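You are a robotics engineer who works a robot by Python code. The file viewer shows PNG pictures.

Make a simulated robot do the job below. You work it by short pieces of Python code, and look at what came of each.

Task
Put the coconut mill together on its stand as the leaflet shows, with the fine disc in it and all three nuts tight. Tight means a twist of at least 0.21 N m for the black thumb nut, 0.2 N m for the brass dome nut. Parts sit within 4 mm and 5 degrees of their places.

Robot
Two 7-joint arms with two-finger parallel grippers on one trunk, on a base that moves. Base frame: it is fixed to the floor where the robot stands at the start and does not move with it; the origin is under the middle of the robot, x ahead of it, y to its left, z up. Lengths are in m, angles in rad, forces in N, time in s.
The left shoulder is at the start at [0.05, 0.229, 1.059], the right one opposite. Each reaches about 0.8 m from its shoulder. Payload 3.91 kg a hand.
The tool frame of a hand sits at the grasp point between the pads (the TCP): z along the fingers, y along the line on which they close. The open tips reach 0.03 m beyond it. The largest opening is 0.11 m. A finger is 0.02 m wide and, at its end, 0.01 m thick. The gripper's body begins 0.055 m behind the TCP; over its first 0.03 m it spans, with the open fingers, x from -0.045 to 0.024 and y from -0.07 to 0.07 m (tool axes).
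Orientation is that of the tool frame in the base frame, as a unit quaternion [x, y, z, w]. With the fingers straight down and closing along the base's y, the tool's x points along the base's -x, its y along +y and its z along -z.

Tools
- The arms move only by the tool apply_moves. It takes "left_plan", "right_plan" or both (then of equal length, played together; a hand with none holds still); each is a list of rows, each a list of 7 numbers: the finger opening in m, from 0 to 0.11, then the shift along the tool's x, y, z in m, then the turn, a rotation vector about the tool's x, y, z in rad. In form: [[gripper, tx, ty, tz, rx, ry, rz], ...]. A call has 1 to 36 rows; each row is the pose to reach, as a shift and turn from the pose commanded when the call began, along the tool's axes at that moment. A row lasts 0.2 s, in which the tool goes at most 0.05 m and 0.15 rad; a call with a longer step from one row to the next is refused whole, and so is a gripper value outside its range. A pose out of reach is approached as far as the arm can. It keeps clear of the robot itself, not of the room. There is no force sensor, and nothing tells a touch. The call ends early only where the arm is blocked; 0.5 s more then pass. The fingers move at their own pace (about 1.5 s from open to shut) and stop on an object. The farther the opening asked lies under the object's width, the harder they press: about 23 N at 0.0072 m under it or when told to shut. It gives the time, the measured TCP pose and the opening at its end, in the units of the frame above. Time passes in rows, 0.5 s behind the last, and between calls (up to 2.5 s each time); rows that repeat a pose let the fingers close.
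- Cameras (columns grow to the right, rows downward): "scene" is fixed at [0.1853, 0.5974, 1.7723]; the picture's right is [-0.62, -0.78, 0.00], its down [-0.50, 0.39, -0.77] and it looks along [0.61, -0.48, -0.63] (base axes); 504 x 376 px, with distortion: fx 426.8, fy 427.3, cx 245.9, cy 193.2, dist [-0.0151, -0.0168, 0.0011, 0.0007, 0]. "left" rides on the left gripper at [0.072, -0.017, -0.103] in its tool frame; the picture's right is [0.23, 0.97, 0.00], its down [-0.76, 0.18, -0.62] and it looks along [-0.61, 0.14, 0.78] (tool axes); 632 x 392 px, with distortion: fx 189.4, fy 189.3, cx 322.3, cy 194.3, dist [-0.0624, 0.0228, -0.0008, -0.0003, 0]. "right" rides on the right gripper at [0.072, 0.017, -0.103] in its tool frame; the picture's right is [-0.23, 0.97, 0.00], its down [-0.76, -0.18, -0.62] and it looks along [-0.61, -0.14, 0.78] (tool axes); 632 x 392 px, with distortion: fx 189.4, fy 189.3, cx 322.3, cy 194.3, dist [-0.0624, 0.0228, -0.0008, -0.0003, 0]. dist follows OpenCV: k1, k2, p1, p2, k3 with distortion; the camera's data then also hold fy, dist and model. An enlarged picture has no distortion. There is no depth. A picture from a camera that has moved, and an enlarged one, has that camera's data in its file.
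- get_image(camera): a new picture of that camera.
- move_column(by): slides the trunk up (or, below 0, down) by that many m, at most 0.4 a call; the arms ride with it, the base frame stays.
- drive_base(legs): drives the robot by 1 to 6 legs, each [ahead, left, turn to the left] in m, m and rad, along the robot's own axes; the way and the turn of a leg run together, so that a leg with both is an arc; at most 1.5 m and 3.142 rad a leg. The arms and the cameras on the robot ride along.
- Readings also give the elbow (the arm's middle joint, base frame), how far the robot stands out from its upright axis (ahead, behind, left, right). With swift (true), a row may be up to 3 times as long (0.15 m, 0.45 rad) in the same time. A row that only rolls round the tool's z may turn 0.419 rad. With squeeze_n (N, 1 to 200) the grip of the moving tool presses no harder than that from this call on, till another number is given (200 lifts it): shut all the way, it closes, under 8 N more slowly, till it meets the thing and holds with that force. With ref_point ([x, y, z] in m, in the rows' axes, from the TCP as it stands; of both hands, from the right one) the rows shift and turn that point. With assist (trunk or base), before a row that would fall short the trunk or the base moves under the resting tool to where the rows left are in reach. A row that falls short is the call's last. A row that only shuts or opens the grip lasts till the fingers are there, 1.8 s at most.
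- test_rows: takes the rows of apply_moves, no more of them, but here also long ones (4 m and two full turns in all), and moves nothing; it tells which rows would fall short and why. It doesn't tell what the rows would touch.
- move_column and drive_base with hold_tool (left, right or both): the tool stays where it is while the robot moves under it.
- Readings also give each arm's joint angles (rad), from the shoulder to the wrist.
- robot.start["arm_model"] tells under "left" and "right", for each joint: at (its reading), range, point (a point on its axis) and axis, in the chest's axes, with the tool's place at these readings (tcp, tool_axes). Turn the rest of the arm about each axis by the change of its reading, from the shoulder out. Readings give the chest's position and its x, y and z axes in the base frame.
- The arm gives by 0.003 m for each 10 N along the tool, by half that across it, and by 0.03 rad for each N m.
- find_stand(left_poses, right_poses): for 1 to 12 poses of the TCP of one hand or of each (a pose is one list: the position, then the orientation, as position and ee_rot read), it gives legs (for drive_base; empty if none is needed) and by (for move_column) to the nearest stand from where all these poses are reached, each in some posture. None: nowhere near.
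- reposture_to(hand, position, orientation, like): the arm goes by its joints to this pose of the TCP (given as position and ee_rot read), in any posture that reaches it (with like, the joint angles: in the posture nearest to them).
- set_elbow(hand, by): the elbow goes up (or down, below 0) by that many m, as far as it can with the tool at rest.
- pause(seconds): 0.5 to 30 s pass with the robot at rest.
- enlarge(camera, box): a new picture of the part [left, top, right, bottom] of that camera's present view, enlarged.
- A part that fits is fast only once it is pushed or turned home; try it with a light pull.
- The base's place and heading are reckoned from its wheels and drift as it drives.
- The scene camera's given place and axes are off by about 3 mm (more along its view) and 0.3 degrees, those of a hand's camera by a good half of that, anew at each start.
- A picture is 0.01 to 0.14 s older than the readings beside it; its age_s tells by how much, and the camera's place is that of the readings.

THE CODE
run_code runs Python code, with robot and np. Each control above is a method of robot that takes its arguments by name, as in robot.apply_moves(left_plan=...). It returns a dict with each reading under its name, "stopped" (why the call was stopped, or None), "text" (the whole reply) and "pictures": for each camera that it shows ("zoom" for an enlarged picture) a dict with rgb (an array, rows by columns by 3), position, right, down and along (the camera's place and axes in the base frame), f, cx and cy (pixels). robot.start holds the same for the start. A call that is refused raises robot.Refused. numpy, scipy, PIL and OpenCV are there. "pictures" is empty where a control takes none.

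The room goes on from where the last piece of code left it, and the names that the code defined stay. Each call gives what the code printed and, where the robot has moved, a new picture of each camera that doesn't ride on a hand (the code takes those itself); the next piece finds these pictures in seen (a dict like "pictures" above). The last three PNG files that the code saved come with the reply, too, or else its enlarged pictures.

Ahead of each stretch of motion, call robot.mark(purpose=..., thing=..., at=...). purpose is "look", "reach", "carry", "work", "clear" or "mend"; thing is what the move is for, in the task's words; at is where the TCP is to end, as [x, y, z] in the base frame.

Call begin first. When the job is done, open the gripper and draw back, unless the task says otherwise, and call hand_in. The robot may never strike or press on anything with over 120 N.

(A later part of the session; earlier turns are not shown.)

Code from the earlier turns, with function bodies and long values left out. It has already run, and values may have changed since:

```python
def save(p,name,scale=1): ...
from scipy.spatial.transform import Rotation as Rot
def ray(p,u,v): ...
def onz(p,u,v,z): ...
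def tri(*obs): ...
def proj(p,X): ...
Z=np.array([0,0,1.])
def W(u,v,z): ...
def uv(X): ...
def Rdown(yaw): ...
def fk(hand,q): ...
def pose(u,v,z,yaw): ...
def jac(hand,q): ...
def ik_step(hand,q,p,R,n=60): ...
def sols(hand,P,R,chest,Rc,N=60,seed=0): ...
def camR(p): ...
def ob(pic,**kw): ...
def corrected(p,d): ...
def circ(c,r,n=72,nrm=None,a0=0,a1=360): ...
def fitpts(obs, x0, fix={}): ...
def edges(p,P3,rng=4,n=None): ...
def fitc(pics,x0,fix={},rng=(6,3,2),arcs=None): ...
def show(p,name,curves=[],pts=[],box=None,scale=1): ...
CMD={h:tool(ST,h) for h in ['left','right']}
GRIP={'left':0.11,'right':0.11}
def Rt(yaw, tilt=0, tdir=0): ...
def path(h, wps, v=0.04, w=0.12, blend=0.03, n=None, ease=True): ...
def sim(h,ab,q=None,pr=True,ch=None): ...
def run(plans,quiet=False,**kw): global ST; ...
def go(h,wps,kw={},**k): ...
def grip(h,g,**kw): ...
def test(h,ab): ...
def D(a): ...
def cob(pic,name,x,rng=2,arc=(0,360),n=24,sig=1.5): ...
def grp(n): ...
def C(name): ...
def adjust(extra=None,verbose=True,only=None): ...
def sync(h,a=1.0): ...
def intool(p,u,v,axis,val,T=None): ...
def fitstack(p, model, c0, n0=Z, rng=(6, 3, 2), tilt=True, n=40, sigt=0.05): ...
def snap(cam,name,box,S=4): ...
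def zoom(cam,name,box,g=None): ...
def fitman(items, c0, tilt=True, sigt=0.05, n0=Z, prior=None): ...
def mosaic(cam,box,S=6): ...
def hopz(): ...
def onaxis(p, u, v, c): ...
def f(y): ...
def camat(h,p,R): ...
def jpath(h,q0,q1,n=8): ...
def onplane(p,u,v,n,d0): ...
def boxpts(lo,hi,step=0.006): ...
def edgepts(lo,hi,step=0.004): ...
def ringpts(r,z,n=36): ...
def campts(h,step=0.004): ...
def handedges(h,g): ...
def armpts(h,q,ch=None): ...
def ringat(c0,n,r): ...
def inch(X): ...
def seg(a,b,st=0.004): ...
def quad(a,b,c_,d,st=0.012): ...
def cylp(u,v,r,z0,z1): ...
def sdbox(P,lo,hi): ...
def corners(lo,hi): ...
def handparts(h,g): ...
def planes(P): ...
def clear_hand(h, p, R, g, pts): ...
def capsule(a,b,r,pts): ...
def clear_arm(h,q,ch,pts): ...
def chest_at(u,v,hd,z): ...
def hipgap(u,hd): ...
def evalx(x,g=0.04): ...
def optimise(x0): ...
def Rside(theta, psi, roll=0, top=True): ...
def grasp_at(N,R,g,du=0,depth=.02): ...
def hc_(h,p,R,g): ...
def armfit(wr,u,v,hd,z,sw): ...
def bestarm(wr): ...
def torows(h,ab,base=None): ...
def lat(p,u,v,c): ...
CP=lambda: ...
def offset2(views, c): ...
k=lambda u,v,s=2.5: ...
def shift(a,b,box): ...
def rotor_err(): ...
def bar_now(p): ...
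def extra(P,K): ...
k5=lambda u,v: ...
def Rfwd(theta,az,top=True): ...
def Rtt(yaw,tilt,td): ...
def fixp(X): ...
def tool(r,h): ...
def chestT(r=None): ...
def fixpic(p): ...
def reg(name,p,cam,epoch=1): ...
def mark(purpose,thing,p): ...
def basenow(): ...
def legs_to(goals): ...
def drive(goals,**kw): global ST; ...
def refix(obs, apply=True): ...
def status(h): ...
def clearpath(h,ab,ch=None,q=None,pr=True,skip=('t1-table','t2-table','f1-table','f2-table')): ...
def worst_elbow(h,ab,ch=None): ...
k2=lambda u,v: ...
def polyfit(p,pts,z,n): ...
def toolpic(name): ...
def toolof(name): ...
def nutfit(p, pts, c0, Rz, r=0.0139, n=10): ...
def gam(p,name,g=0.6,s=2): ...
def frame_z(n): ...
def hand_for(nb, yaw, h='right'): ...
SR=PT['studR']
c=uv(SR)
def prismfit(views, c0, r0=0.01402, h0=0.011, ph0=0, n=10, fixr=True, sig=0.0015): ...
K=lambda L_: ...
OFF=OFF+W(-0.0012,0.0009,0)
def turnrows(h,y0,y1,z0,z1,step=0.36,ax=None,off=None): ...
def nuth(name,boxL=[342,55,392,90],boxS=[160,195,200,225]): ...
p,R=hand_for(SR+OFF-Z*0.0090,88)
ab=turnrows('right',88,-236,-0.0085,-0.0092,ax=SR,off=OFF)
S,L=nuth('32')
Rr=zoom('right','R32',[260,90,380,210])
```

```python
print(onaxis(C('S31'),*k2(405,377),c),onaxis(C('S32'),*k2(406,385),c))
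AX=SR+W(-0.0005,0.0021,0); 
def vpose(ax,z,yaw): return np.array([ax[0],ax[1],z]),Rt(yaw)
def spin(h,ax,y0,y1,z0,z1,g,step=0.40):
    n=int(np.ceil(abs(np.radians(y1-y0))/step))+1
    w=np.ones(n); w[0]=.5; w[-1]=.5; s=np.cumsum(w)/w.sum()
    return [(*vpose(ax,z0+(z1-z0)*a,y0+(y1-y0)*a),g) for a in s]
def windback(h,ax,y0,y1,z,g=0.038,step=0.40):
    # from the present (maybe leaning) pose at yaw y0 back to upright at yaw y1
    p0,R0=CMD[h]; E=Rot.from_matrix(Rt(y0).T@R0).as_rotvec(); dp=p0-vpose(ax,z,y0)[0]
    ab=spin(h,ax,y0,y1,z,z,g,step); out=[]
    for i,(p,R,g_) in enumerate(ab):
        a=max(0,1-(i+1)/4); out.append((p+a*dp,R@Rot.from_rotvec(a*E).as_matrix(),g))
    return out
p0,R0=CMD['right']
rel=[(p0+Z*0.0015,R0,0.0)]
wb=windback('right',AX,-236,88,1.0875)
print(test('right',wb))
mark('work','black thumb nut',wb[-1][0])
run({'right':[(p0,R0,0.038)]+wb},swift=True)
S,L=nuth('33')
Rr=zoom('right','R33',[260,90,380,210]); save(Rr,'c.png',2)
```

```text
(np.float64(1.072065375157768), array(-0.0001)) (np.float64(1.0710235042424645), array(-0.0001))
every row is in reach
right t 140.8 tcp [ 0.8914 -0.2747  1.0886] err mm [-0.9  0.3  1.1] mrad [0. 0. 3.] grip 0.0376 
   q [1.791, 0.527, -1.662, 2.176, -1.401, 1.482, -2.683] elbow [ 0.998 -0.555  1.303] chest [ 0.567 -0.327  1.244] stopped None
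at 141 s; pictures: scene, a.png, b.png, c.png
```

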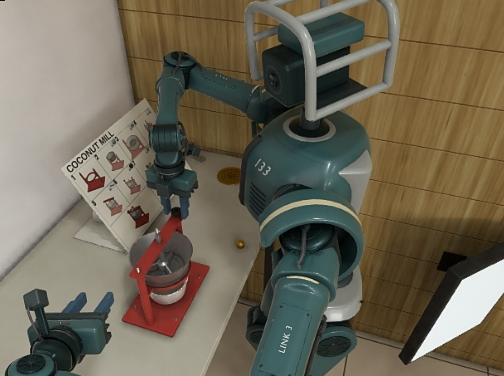

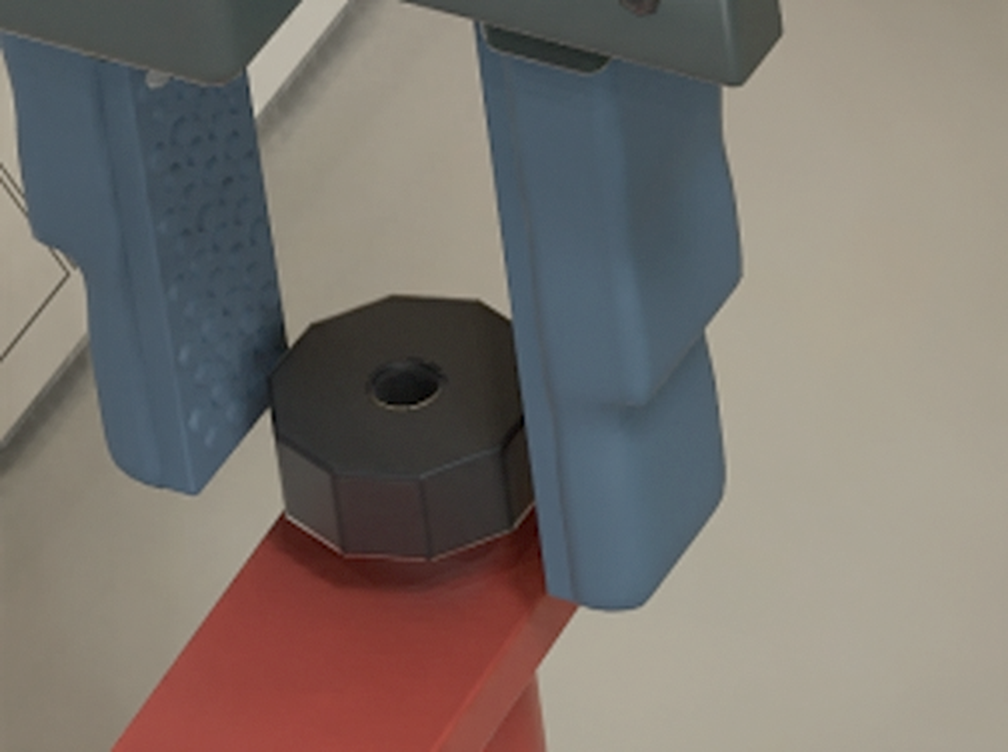

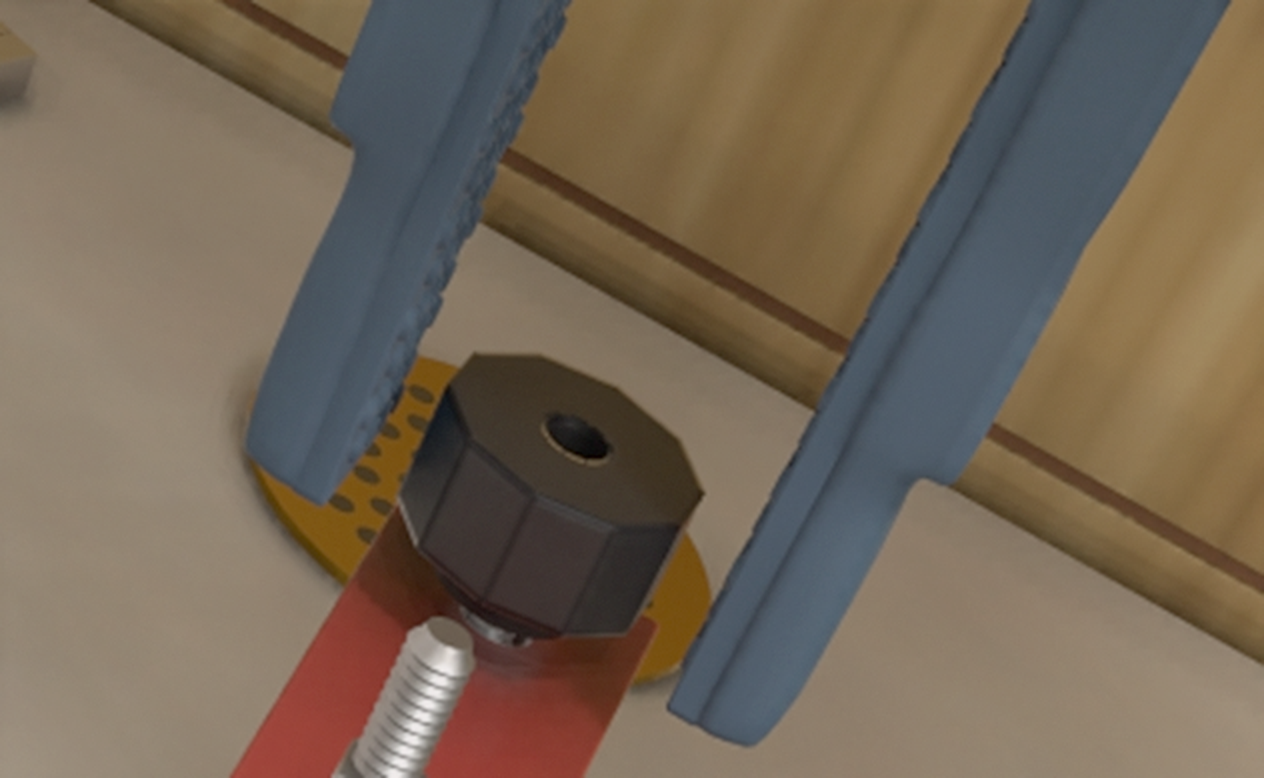

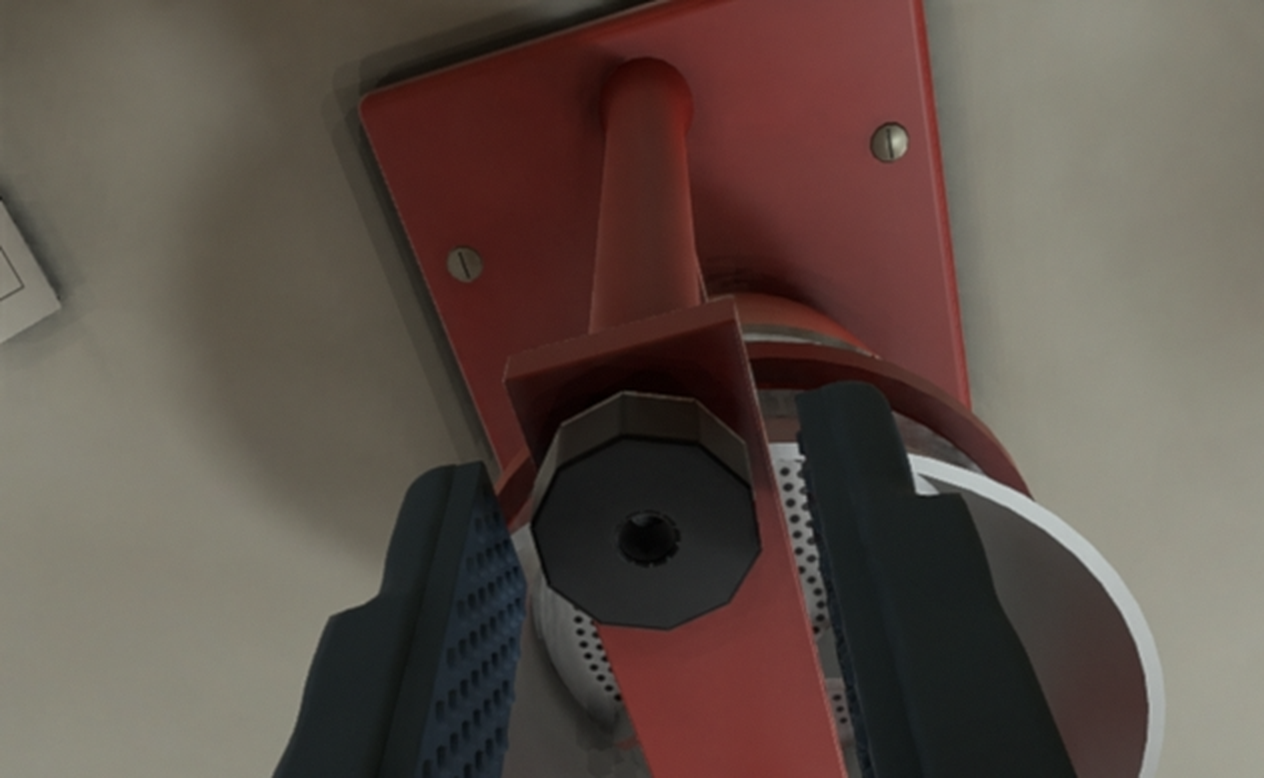

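```python
AX=AX+W(0.0006,0,0)
def stroke(h,ax,y0,y1,z0,z1,step=0.40):
    p,R=vpose(ax,z0,y0)
    run({h:[(p,R,GRIP[h]),(p,R,0.0)] if np.linalg.norm(p-CMD[h][0])>2e-3 else [(*CMD[h],0.0)]},quiet=True)
    ab=spin(h,ax,y0,y1,z0,z1,0.0,step); mark('work',THING,ab[-1][0]); return run({h:ab})
THING='black thumb nut'
stroke('right',AX,88,-236,1.0872,1.0858)
S,L=nuth('34')
Rr=zoom('right','R34',[260,90,380,210]); save(Rr,'c.png',2)
```

```text
right t 144.9 tcp [ 0.8923 -0.2744  1.0875] err mm [-0.6  0.5  1.7] mrad [ 1.  1. -3.] grip 0.0254 
   q [2.278, 0.38, -2.133, 2.176, -1.114, 1.037, 2.826] elbow [ 0.945 -0.536  1.421] chest [ 0.567 -0.326  1.24 ] stopped None
at 145 s; pictures: scene, a.png, b.png, c.png
```

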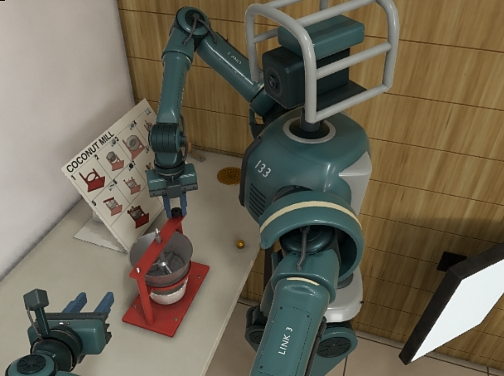

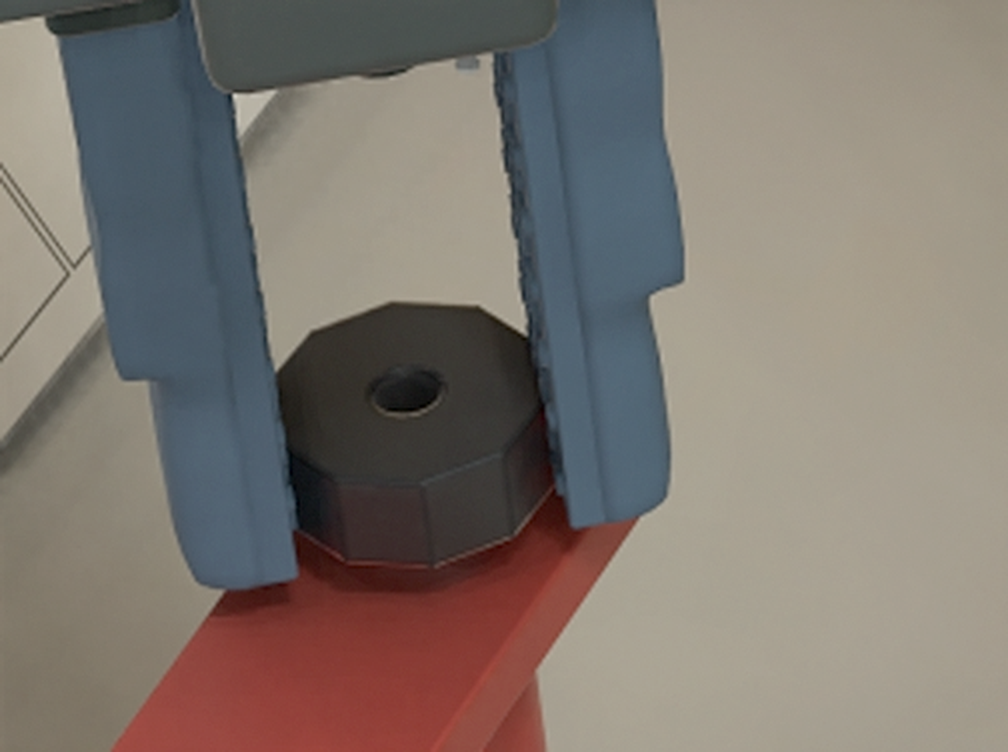

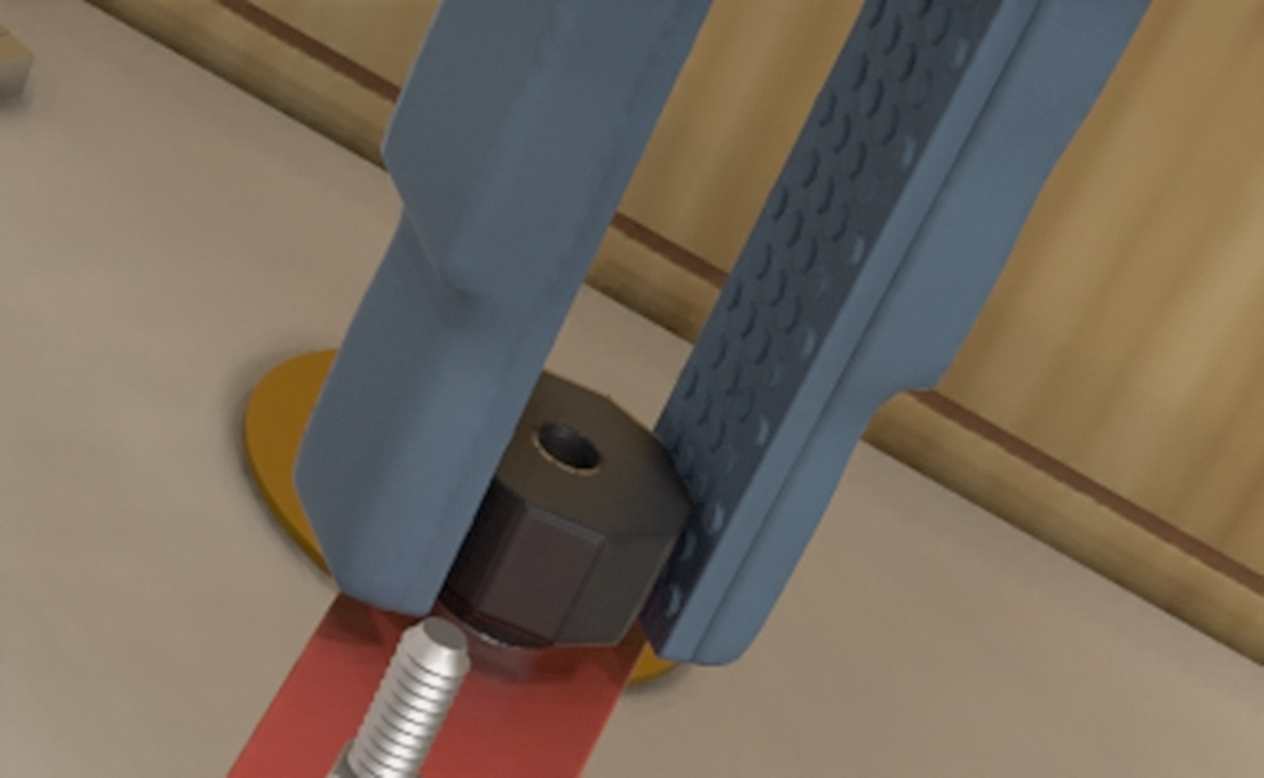

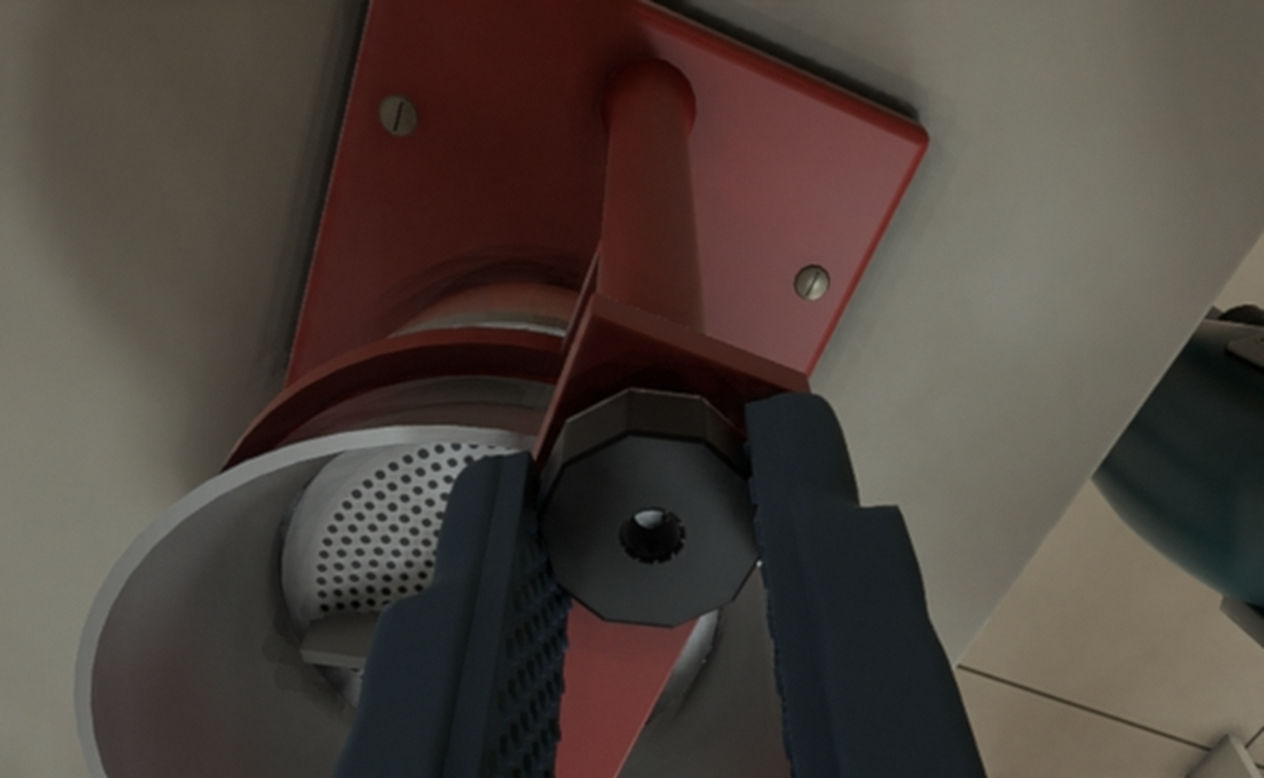

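```python
def cycle(h,ax,y0,y1,z0,z1,yprev,g=0.038,step=0.40):
    p0,R0=CMD[h]; wb=windback(h,ax,yprev,y0,z0,g,step)
    ab=spin(h,ax,y0,y1,z0,z1,0.0,step); mark('work',THING,ab[-1][0])
    r=run({h:[(p0,R0,g)]+wb+[(wb[-1][0],wb[-1][1],0.0)]},quiet=True)
    if r['stopped']: return r
    return run({h:ab})
print(onaxis(C('S34'),*k2(407,392),c))
cycle('right',AX,88,-236,1.0866,1.0852,-236)
S,L=nuth('35')
Rr=zoom('right','R35',[260,90,380,210]); save(Rr,'c.png',2)
```

```text
(np.float64(1.0701085238074604), array(-0.0001))
right t 153.2 tcp [ 0.8923 -0.2774  1.0866] err mm [-0.6 -2.4  1.4] mrad [ 0.  0. -3.] grip 0.0249 
   q [2.262, 0.389, -2.121, 2.178, -1.127, 1.049, 2.833] elbow [ 0.946 -0.534  1.416] chest [ 0.567 -0.326  1.24 ] stopped None
at 153 s; pictures: scene, a.png, b.png, c.png
```

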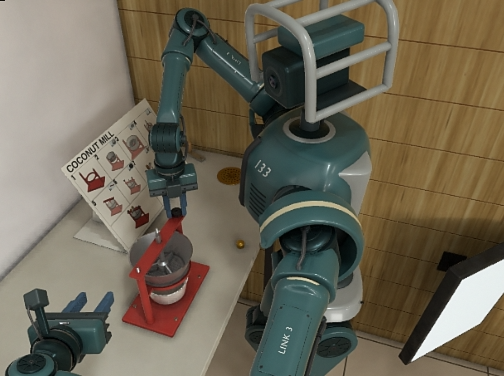

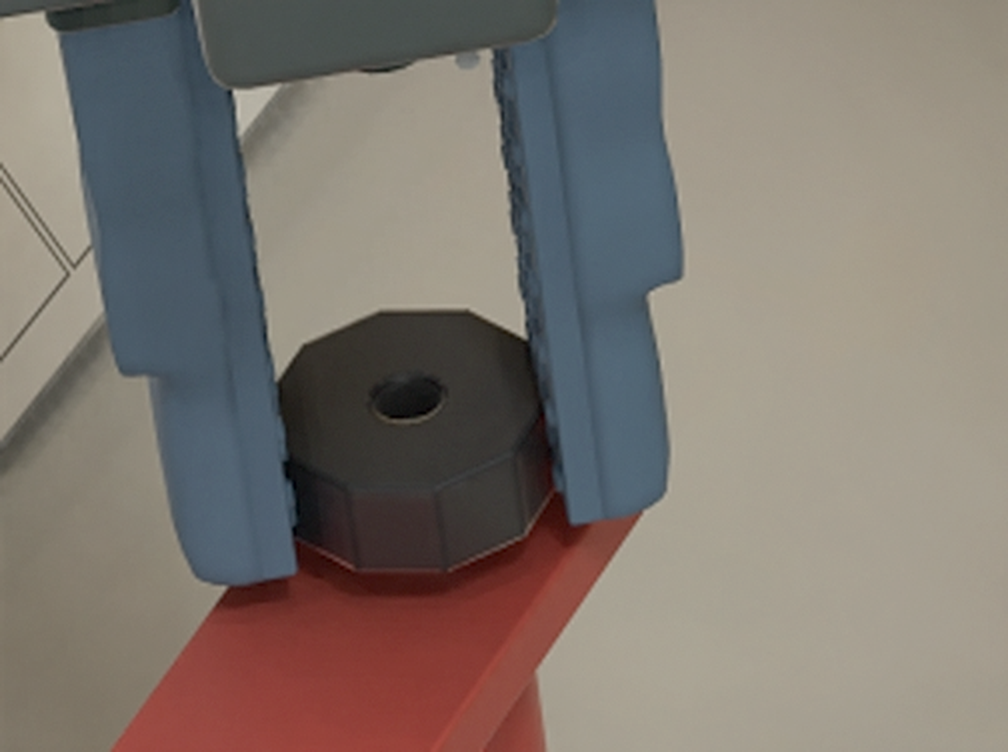

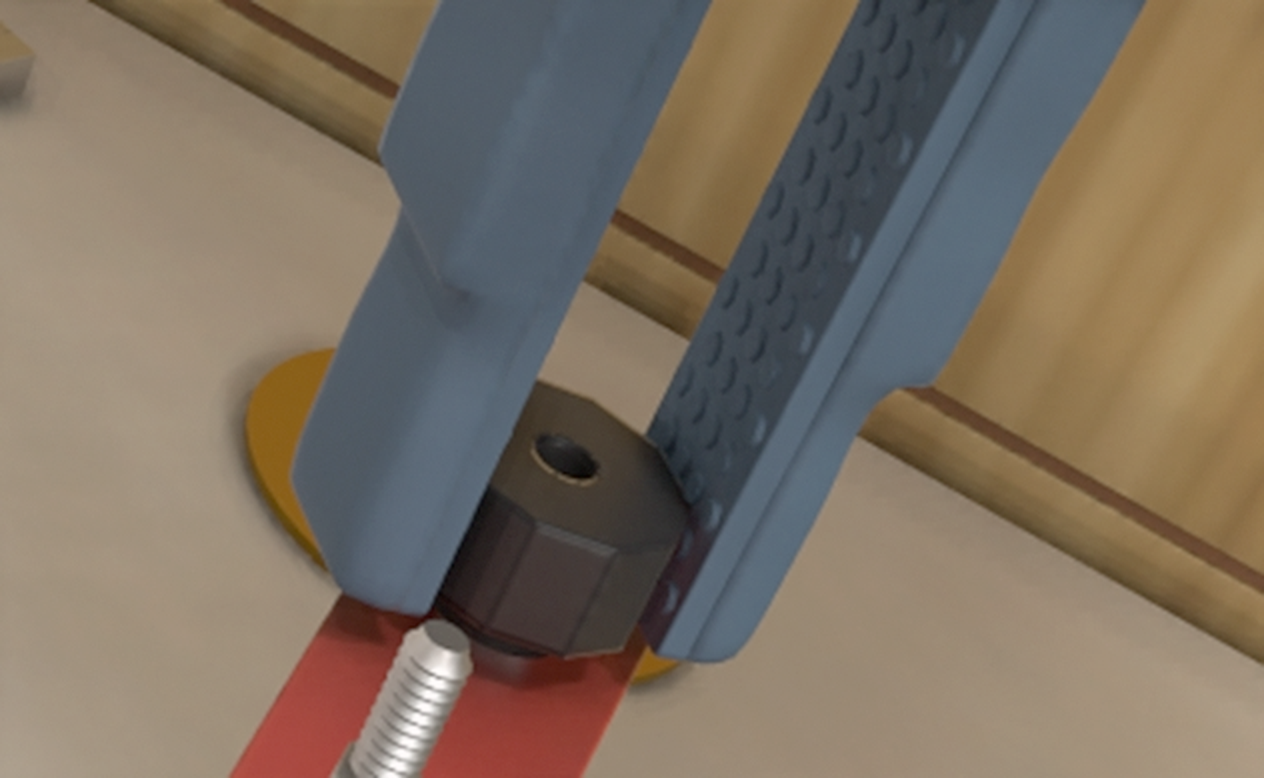

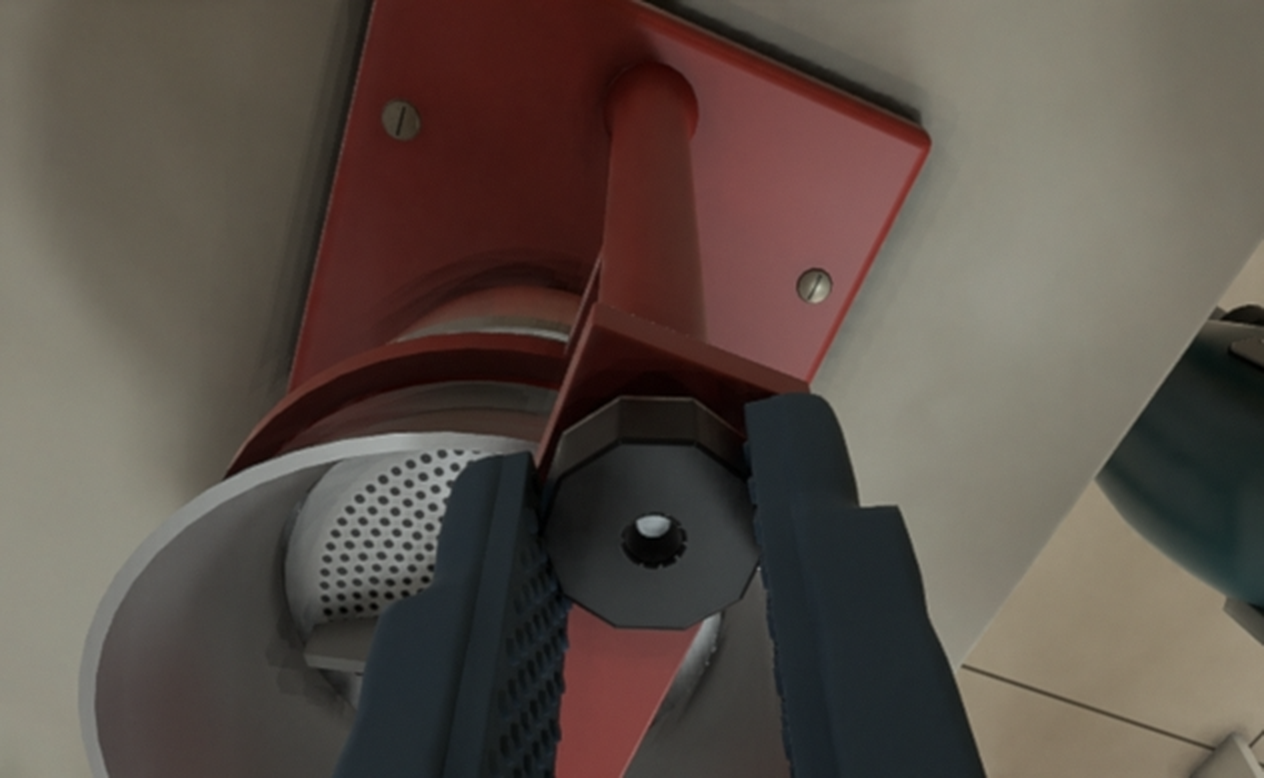

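```python
print(onaxis(C('S35'),*k2(408,398),c))
def phase(P,pts,cen,z,n=10):
    a=[]
    for q in pts:
        X=uv(onz(P,*q,z)-onz(P,*cen,z)); a.append(np.arctan2(X[1],X[0]))
    return np.degrees(np.angle(np.exp(1j*n*np.array(a)).mean())/n)%(360/n)
print(phase(C('S33'),K([(393,295),(480,301),(312,324),(333,474),(419,477),(502,449)]),k2(406,384),1.071))
print(phase(C('S34'),K([(394,302),(480,307),(313,331),(337,480),(423,484),(504,453)]),k2(407,392),1.070))
print(phase(C('S35'),K([(383,311),(468,310),(305,344),(349,488),(438,488),(514,453)]),k2(408,398),1.069))
L=zoom('left','L35z',[352,70,376,88]); gam(L,'b.png',.5,2)
```

```text
(np.float64(1.0693208509023004), array(-0.0001))
13.969862116461814
14.66133184138917
19.887664881968856
at 153 s; pictures: b.png
```

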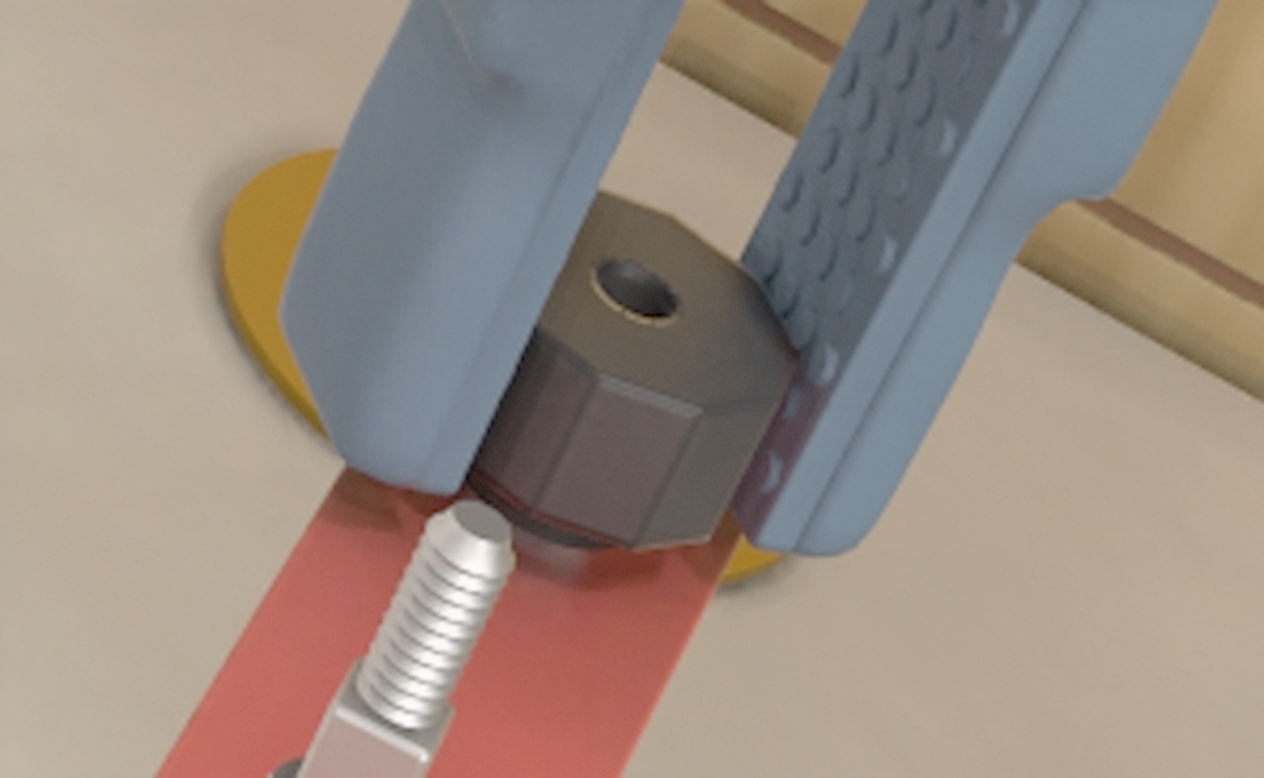

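```python
cycle('right',AX,-124,-214,1.0856,1.0852,-236,step=0.3)
S,L=nuth('36')
Rr=zoom('right','R36',[260,90,380,210]); save(Rr,'c.png',2)
```

```text
right t 157.9 tcp [ 0.8946 -0.2769  1.0863] err mm [ 1.7 -1.9  1.1] mrad [-7. -7. -2.] grip 0.027 
   q [2.21, 0.415, -2.068, 2.176, -1.173, 1.11, 2.478] elbow [ 0.957 -0.541  1.406] chest [ 0.566 -0.326  1.24 ] stopped None
at 158 s; pictures: scene, a.png, b.png, c.png
```

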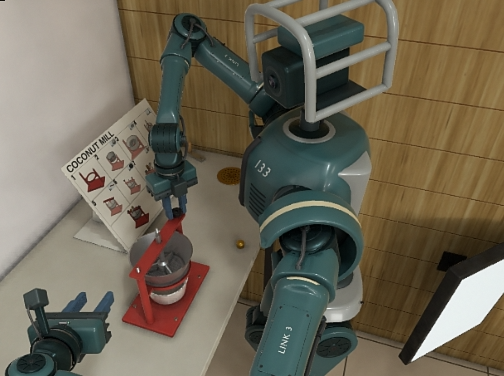

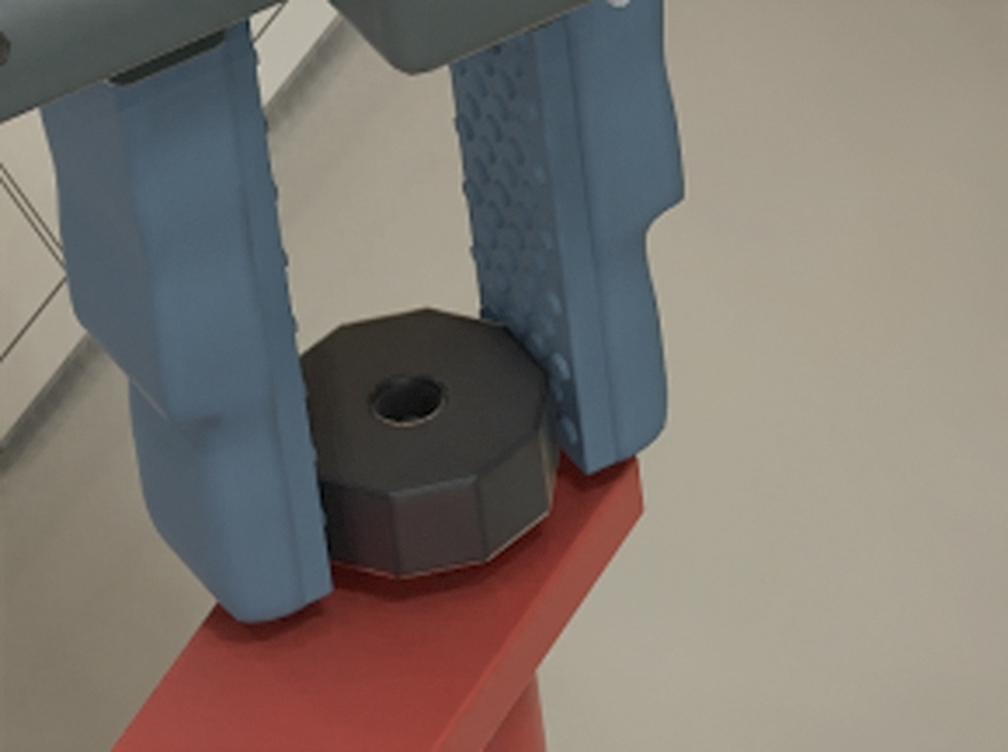

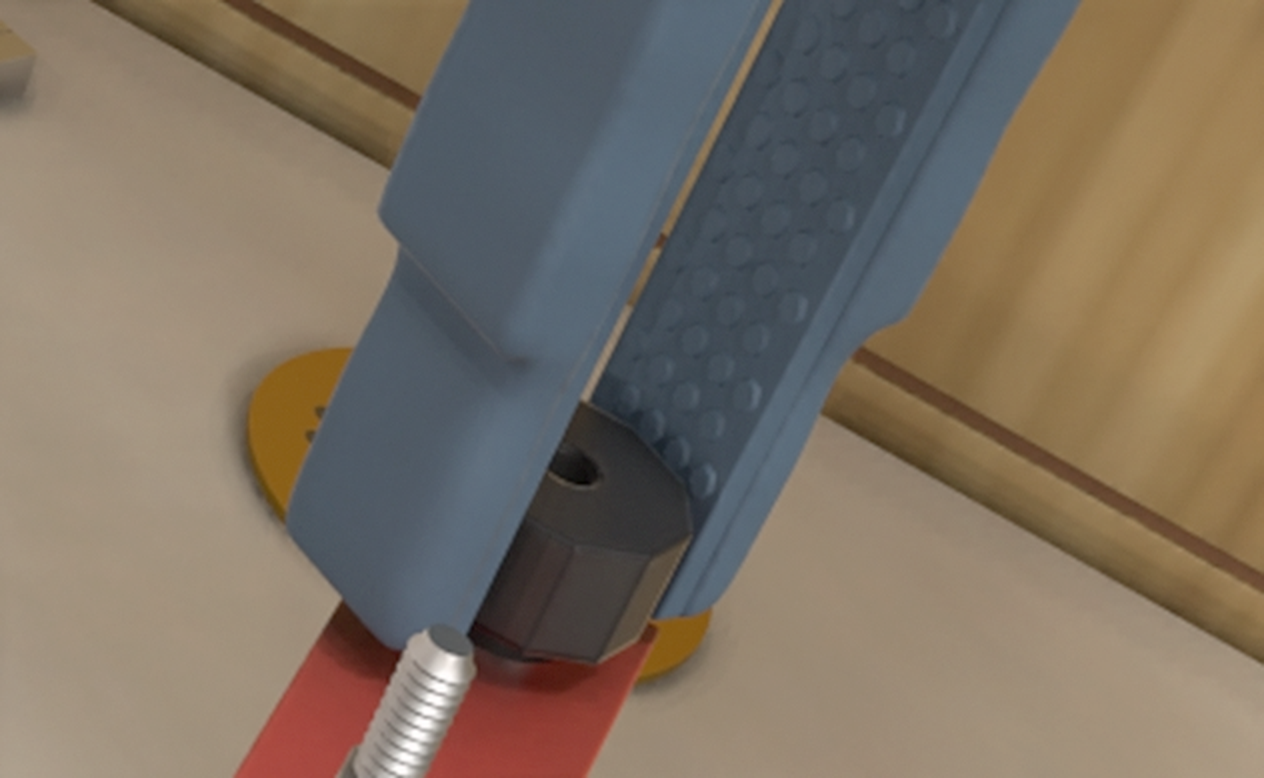

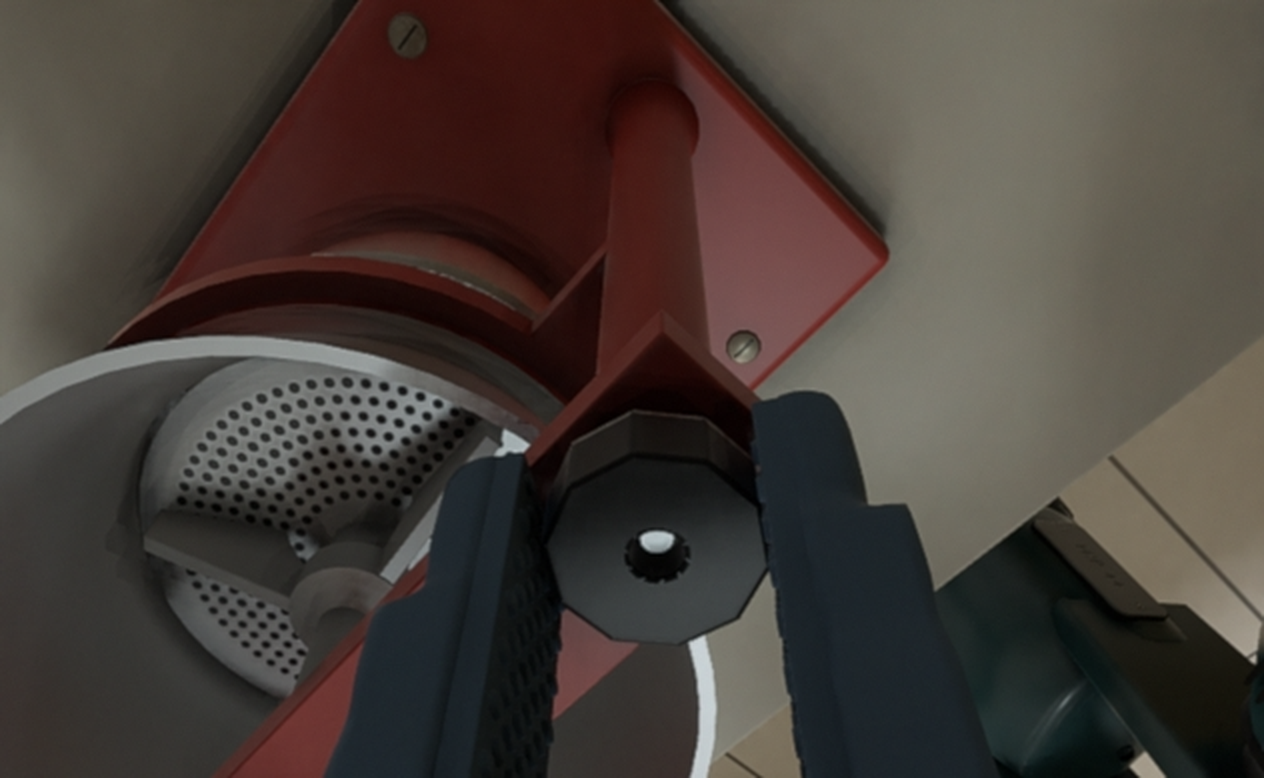

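```python
print(onaxis(C('S36'),*k2(408,400),c),phase(C('S36'),K([(427,308),(341,325),(503,326),(390,492),(476,477)]),k2(408,400),1.069))
cycle('right',AX,74,-88,1.0854,1.0846,-214)
S,L=nuth('37')
Rr=zoom('right','R37',[260,90,380,210]); save(Rr,'c.png',2)
```

```text
(np.float64(1.0690641944300054), array(-0.0001)) 1.1685464641297585
right t 164.5 tcp [ 0.893  -0.2781  1.0867] err mm [ 0.1 -3.1  2.1] mrad [-2. -1. -8.] grip 0.0254 
   q [1.99, 0.501, -1.854, 2.182, -1.307, 1.311, 0.358] elbow [ 0.985 -0.551  1.349] chest [ 0.568 -0.327  1.241] stopped None
at 164 s; pictures: scene, a.png, b.png, c.png
```

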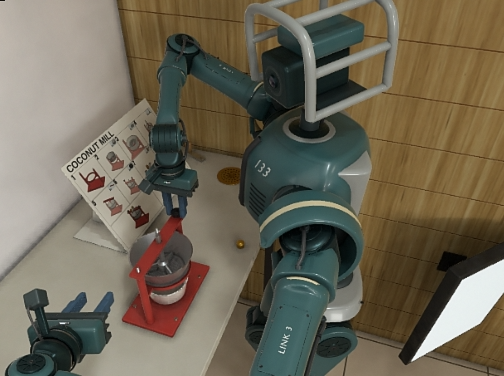

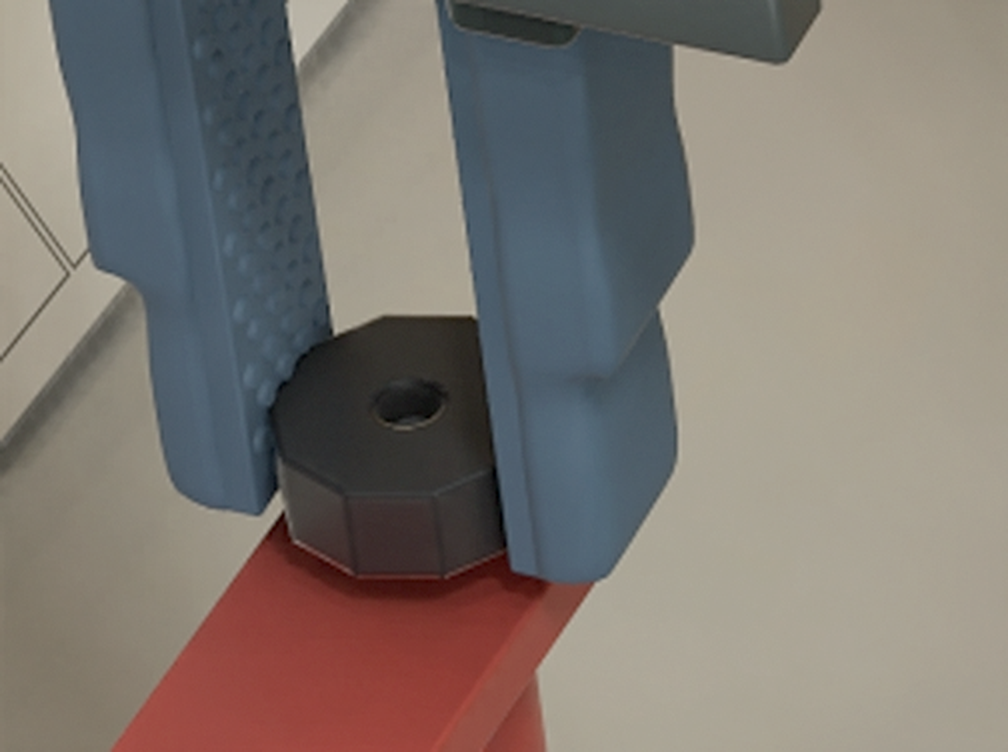

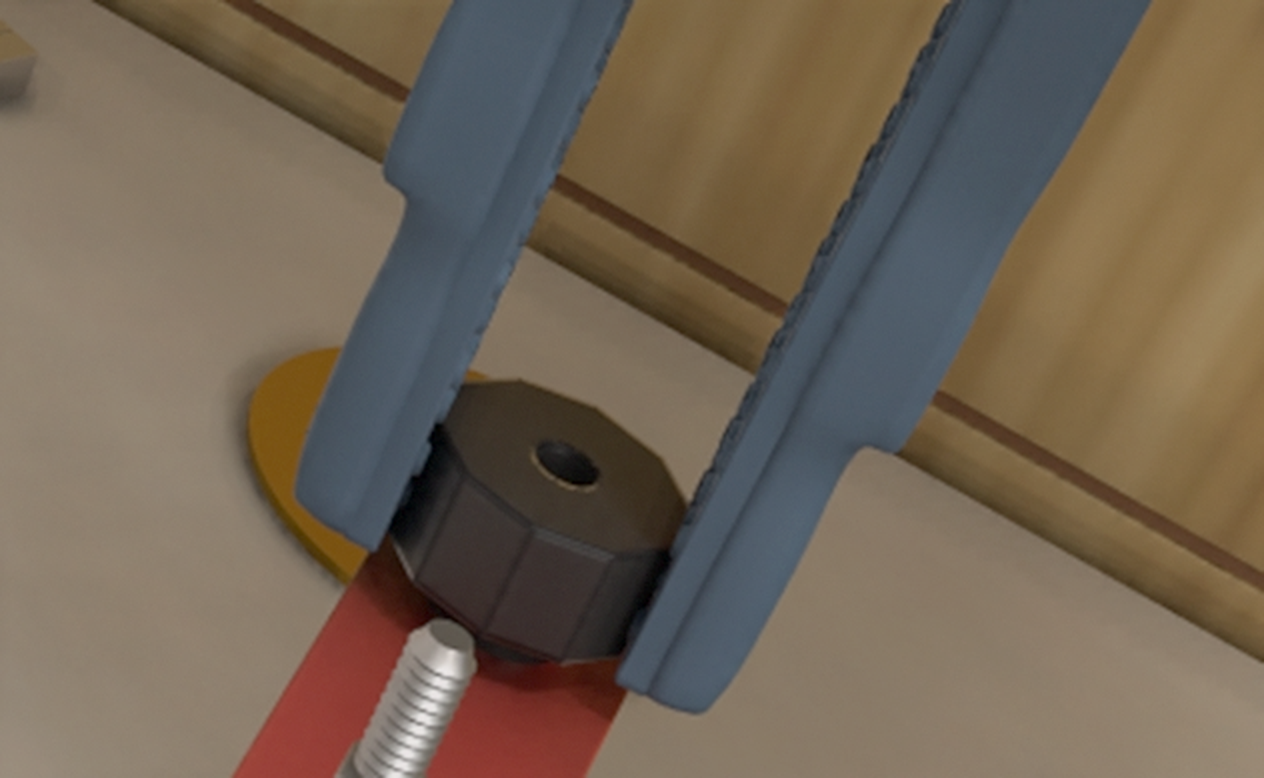

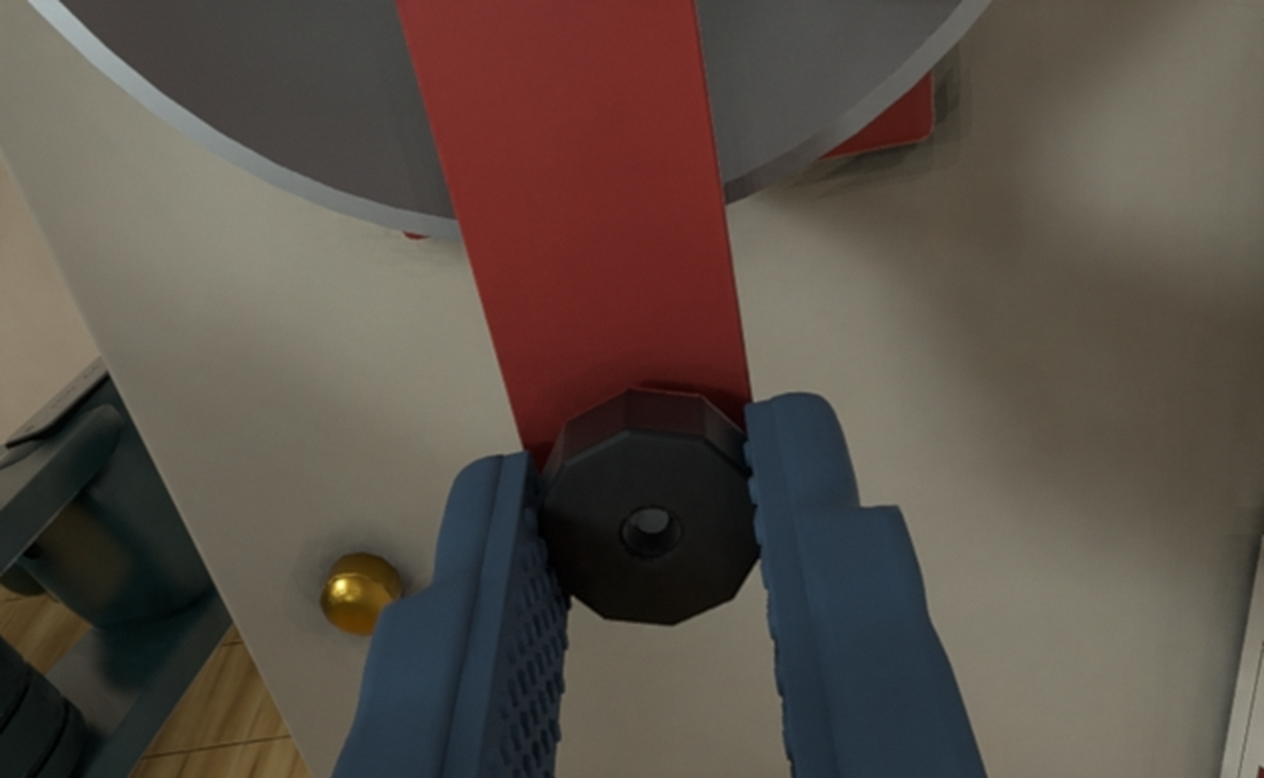

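```python
print(onaxis(C('S37'),*k2(409,404),c),phase(C('S37'),K([(387,315),(343,492),(434,494),(282,459)]),k2(409,404),1.0685))
print(uv(onz(C('R37'),*k2(361,593),0.868)))
Dz=zoom('right','R37d',[252,168,282,192],'R37'); gam(Dz,'d.png',.7,2)
def more(h,ax,y0,y1,z0,z1,step=0.3):
    ab=spin(h,ax,y0,y1,z0,z1,0.0,step); mark('work',THING,ab[-1][0]); return run({h:ab})
AX=AX+W(0,-0.0008,0)
more('right',AX,-88,-178,1.0846,1.0843)
S=zoom('scene','S38',[160,195,200,225]); gam(S,'a.png',.7,2)
Rr=zoom('right','R38',[260,90,380,210]); save(Rr,'c.png',2)
```

```text
(np.float64(1.0685324261953064), array(-0.0002)) 18.09371593366909
[ 0.7729 -0.401   0.868 ]
right t 166.2 tcp [ 0.8921 -0.2767  1.0863] err mm [-0.8 -0.9  2. ] mrad [-2. -1. -8.] grip 0.0254 
   q [2.126, 0.454, -1.99, 2.182, -1.227, 1.182, 1.888] elbow [ 0.969 -0.545  1.386] chest [ 0.567 -0.327  1.241] stopped None
at 166 s; pictures: scene, d.png, a.png, c.png
```

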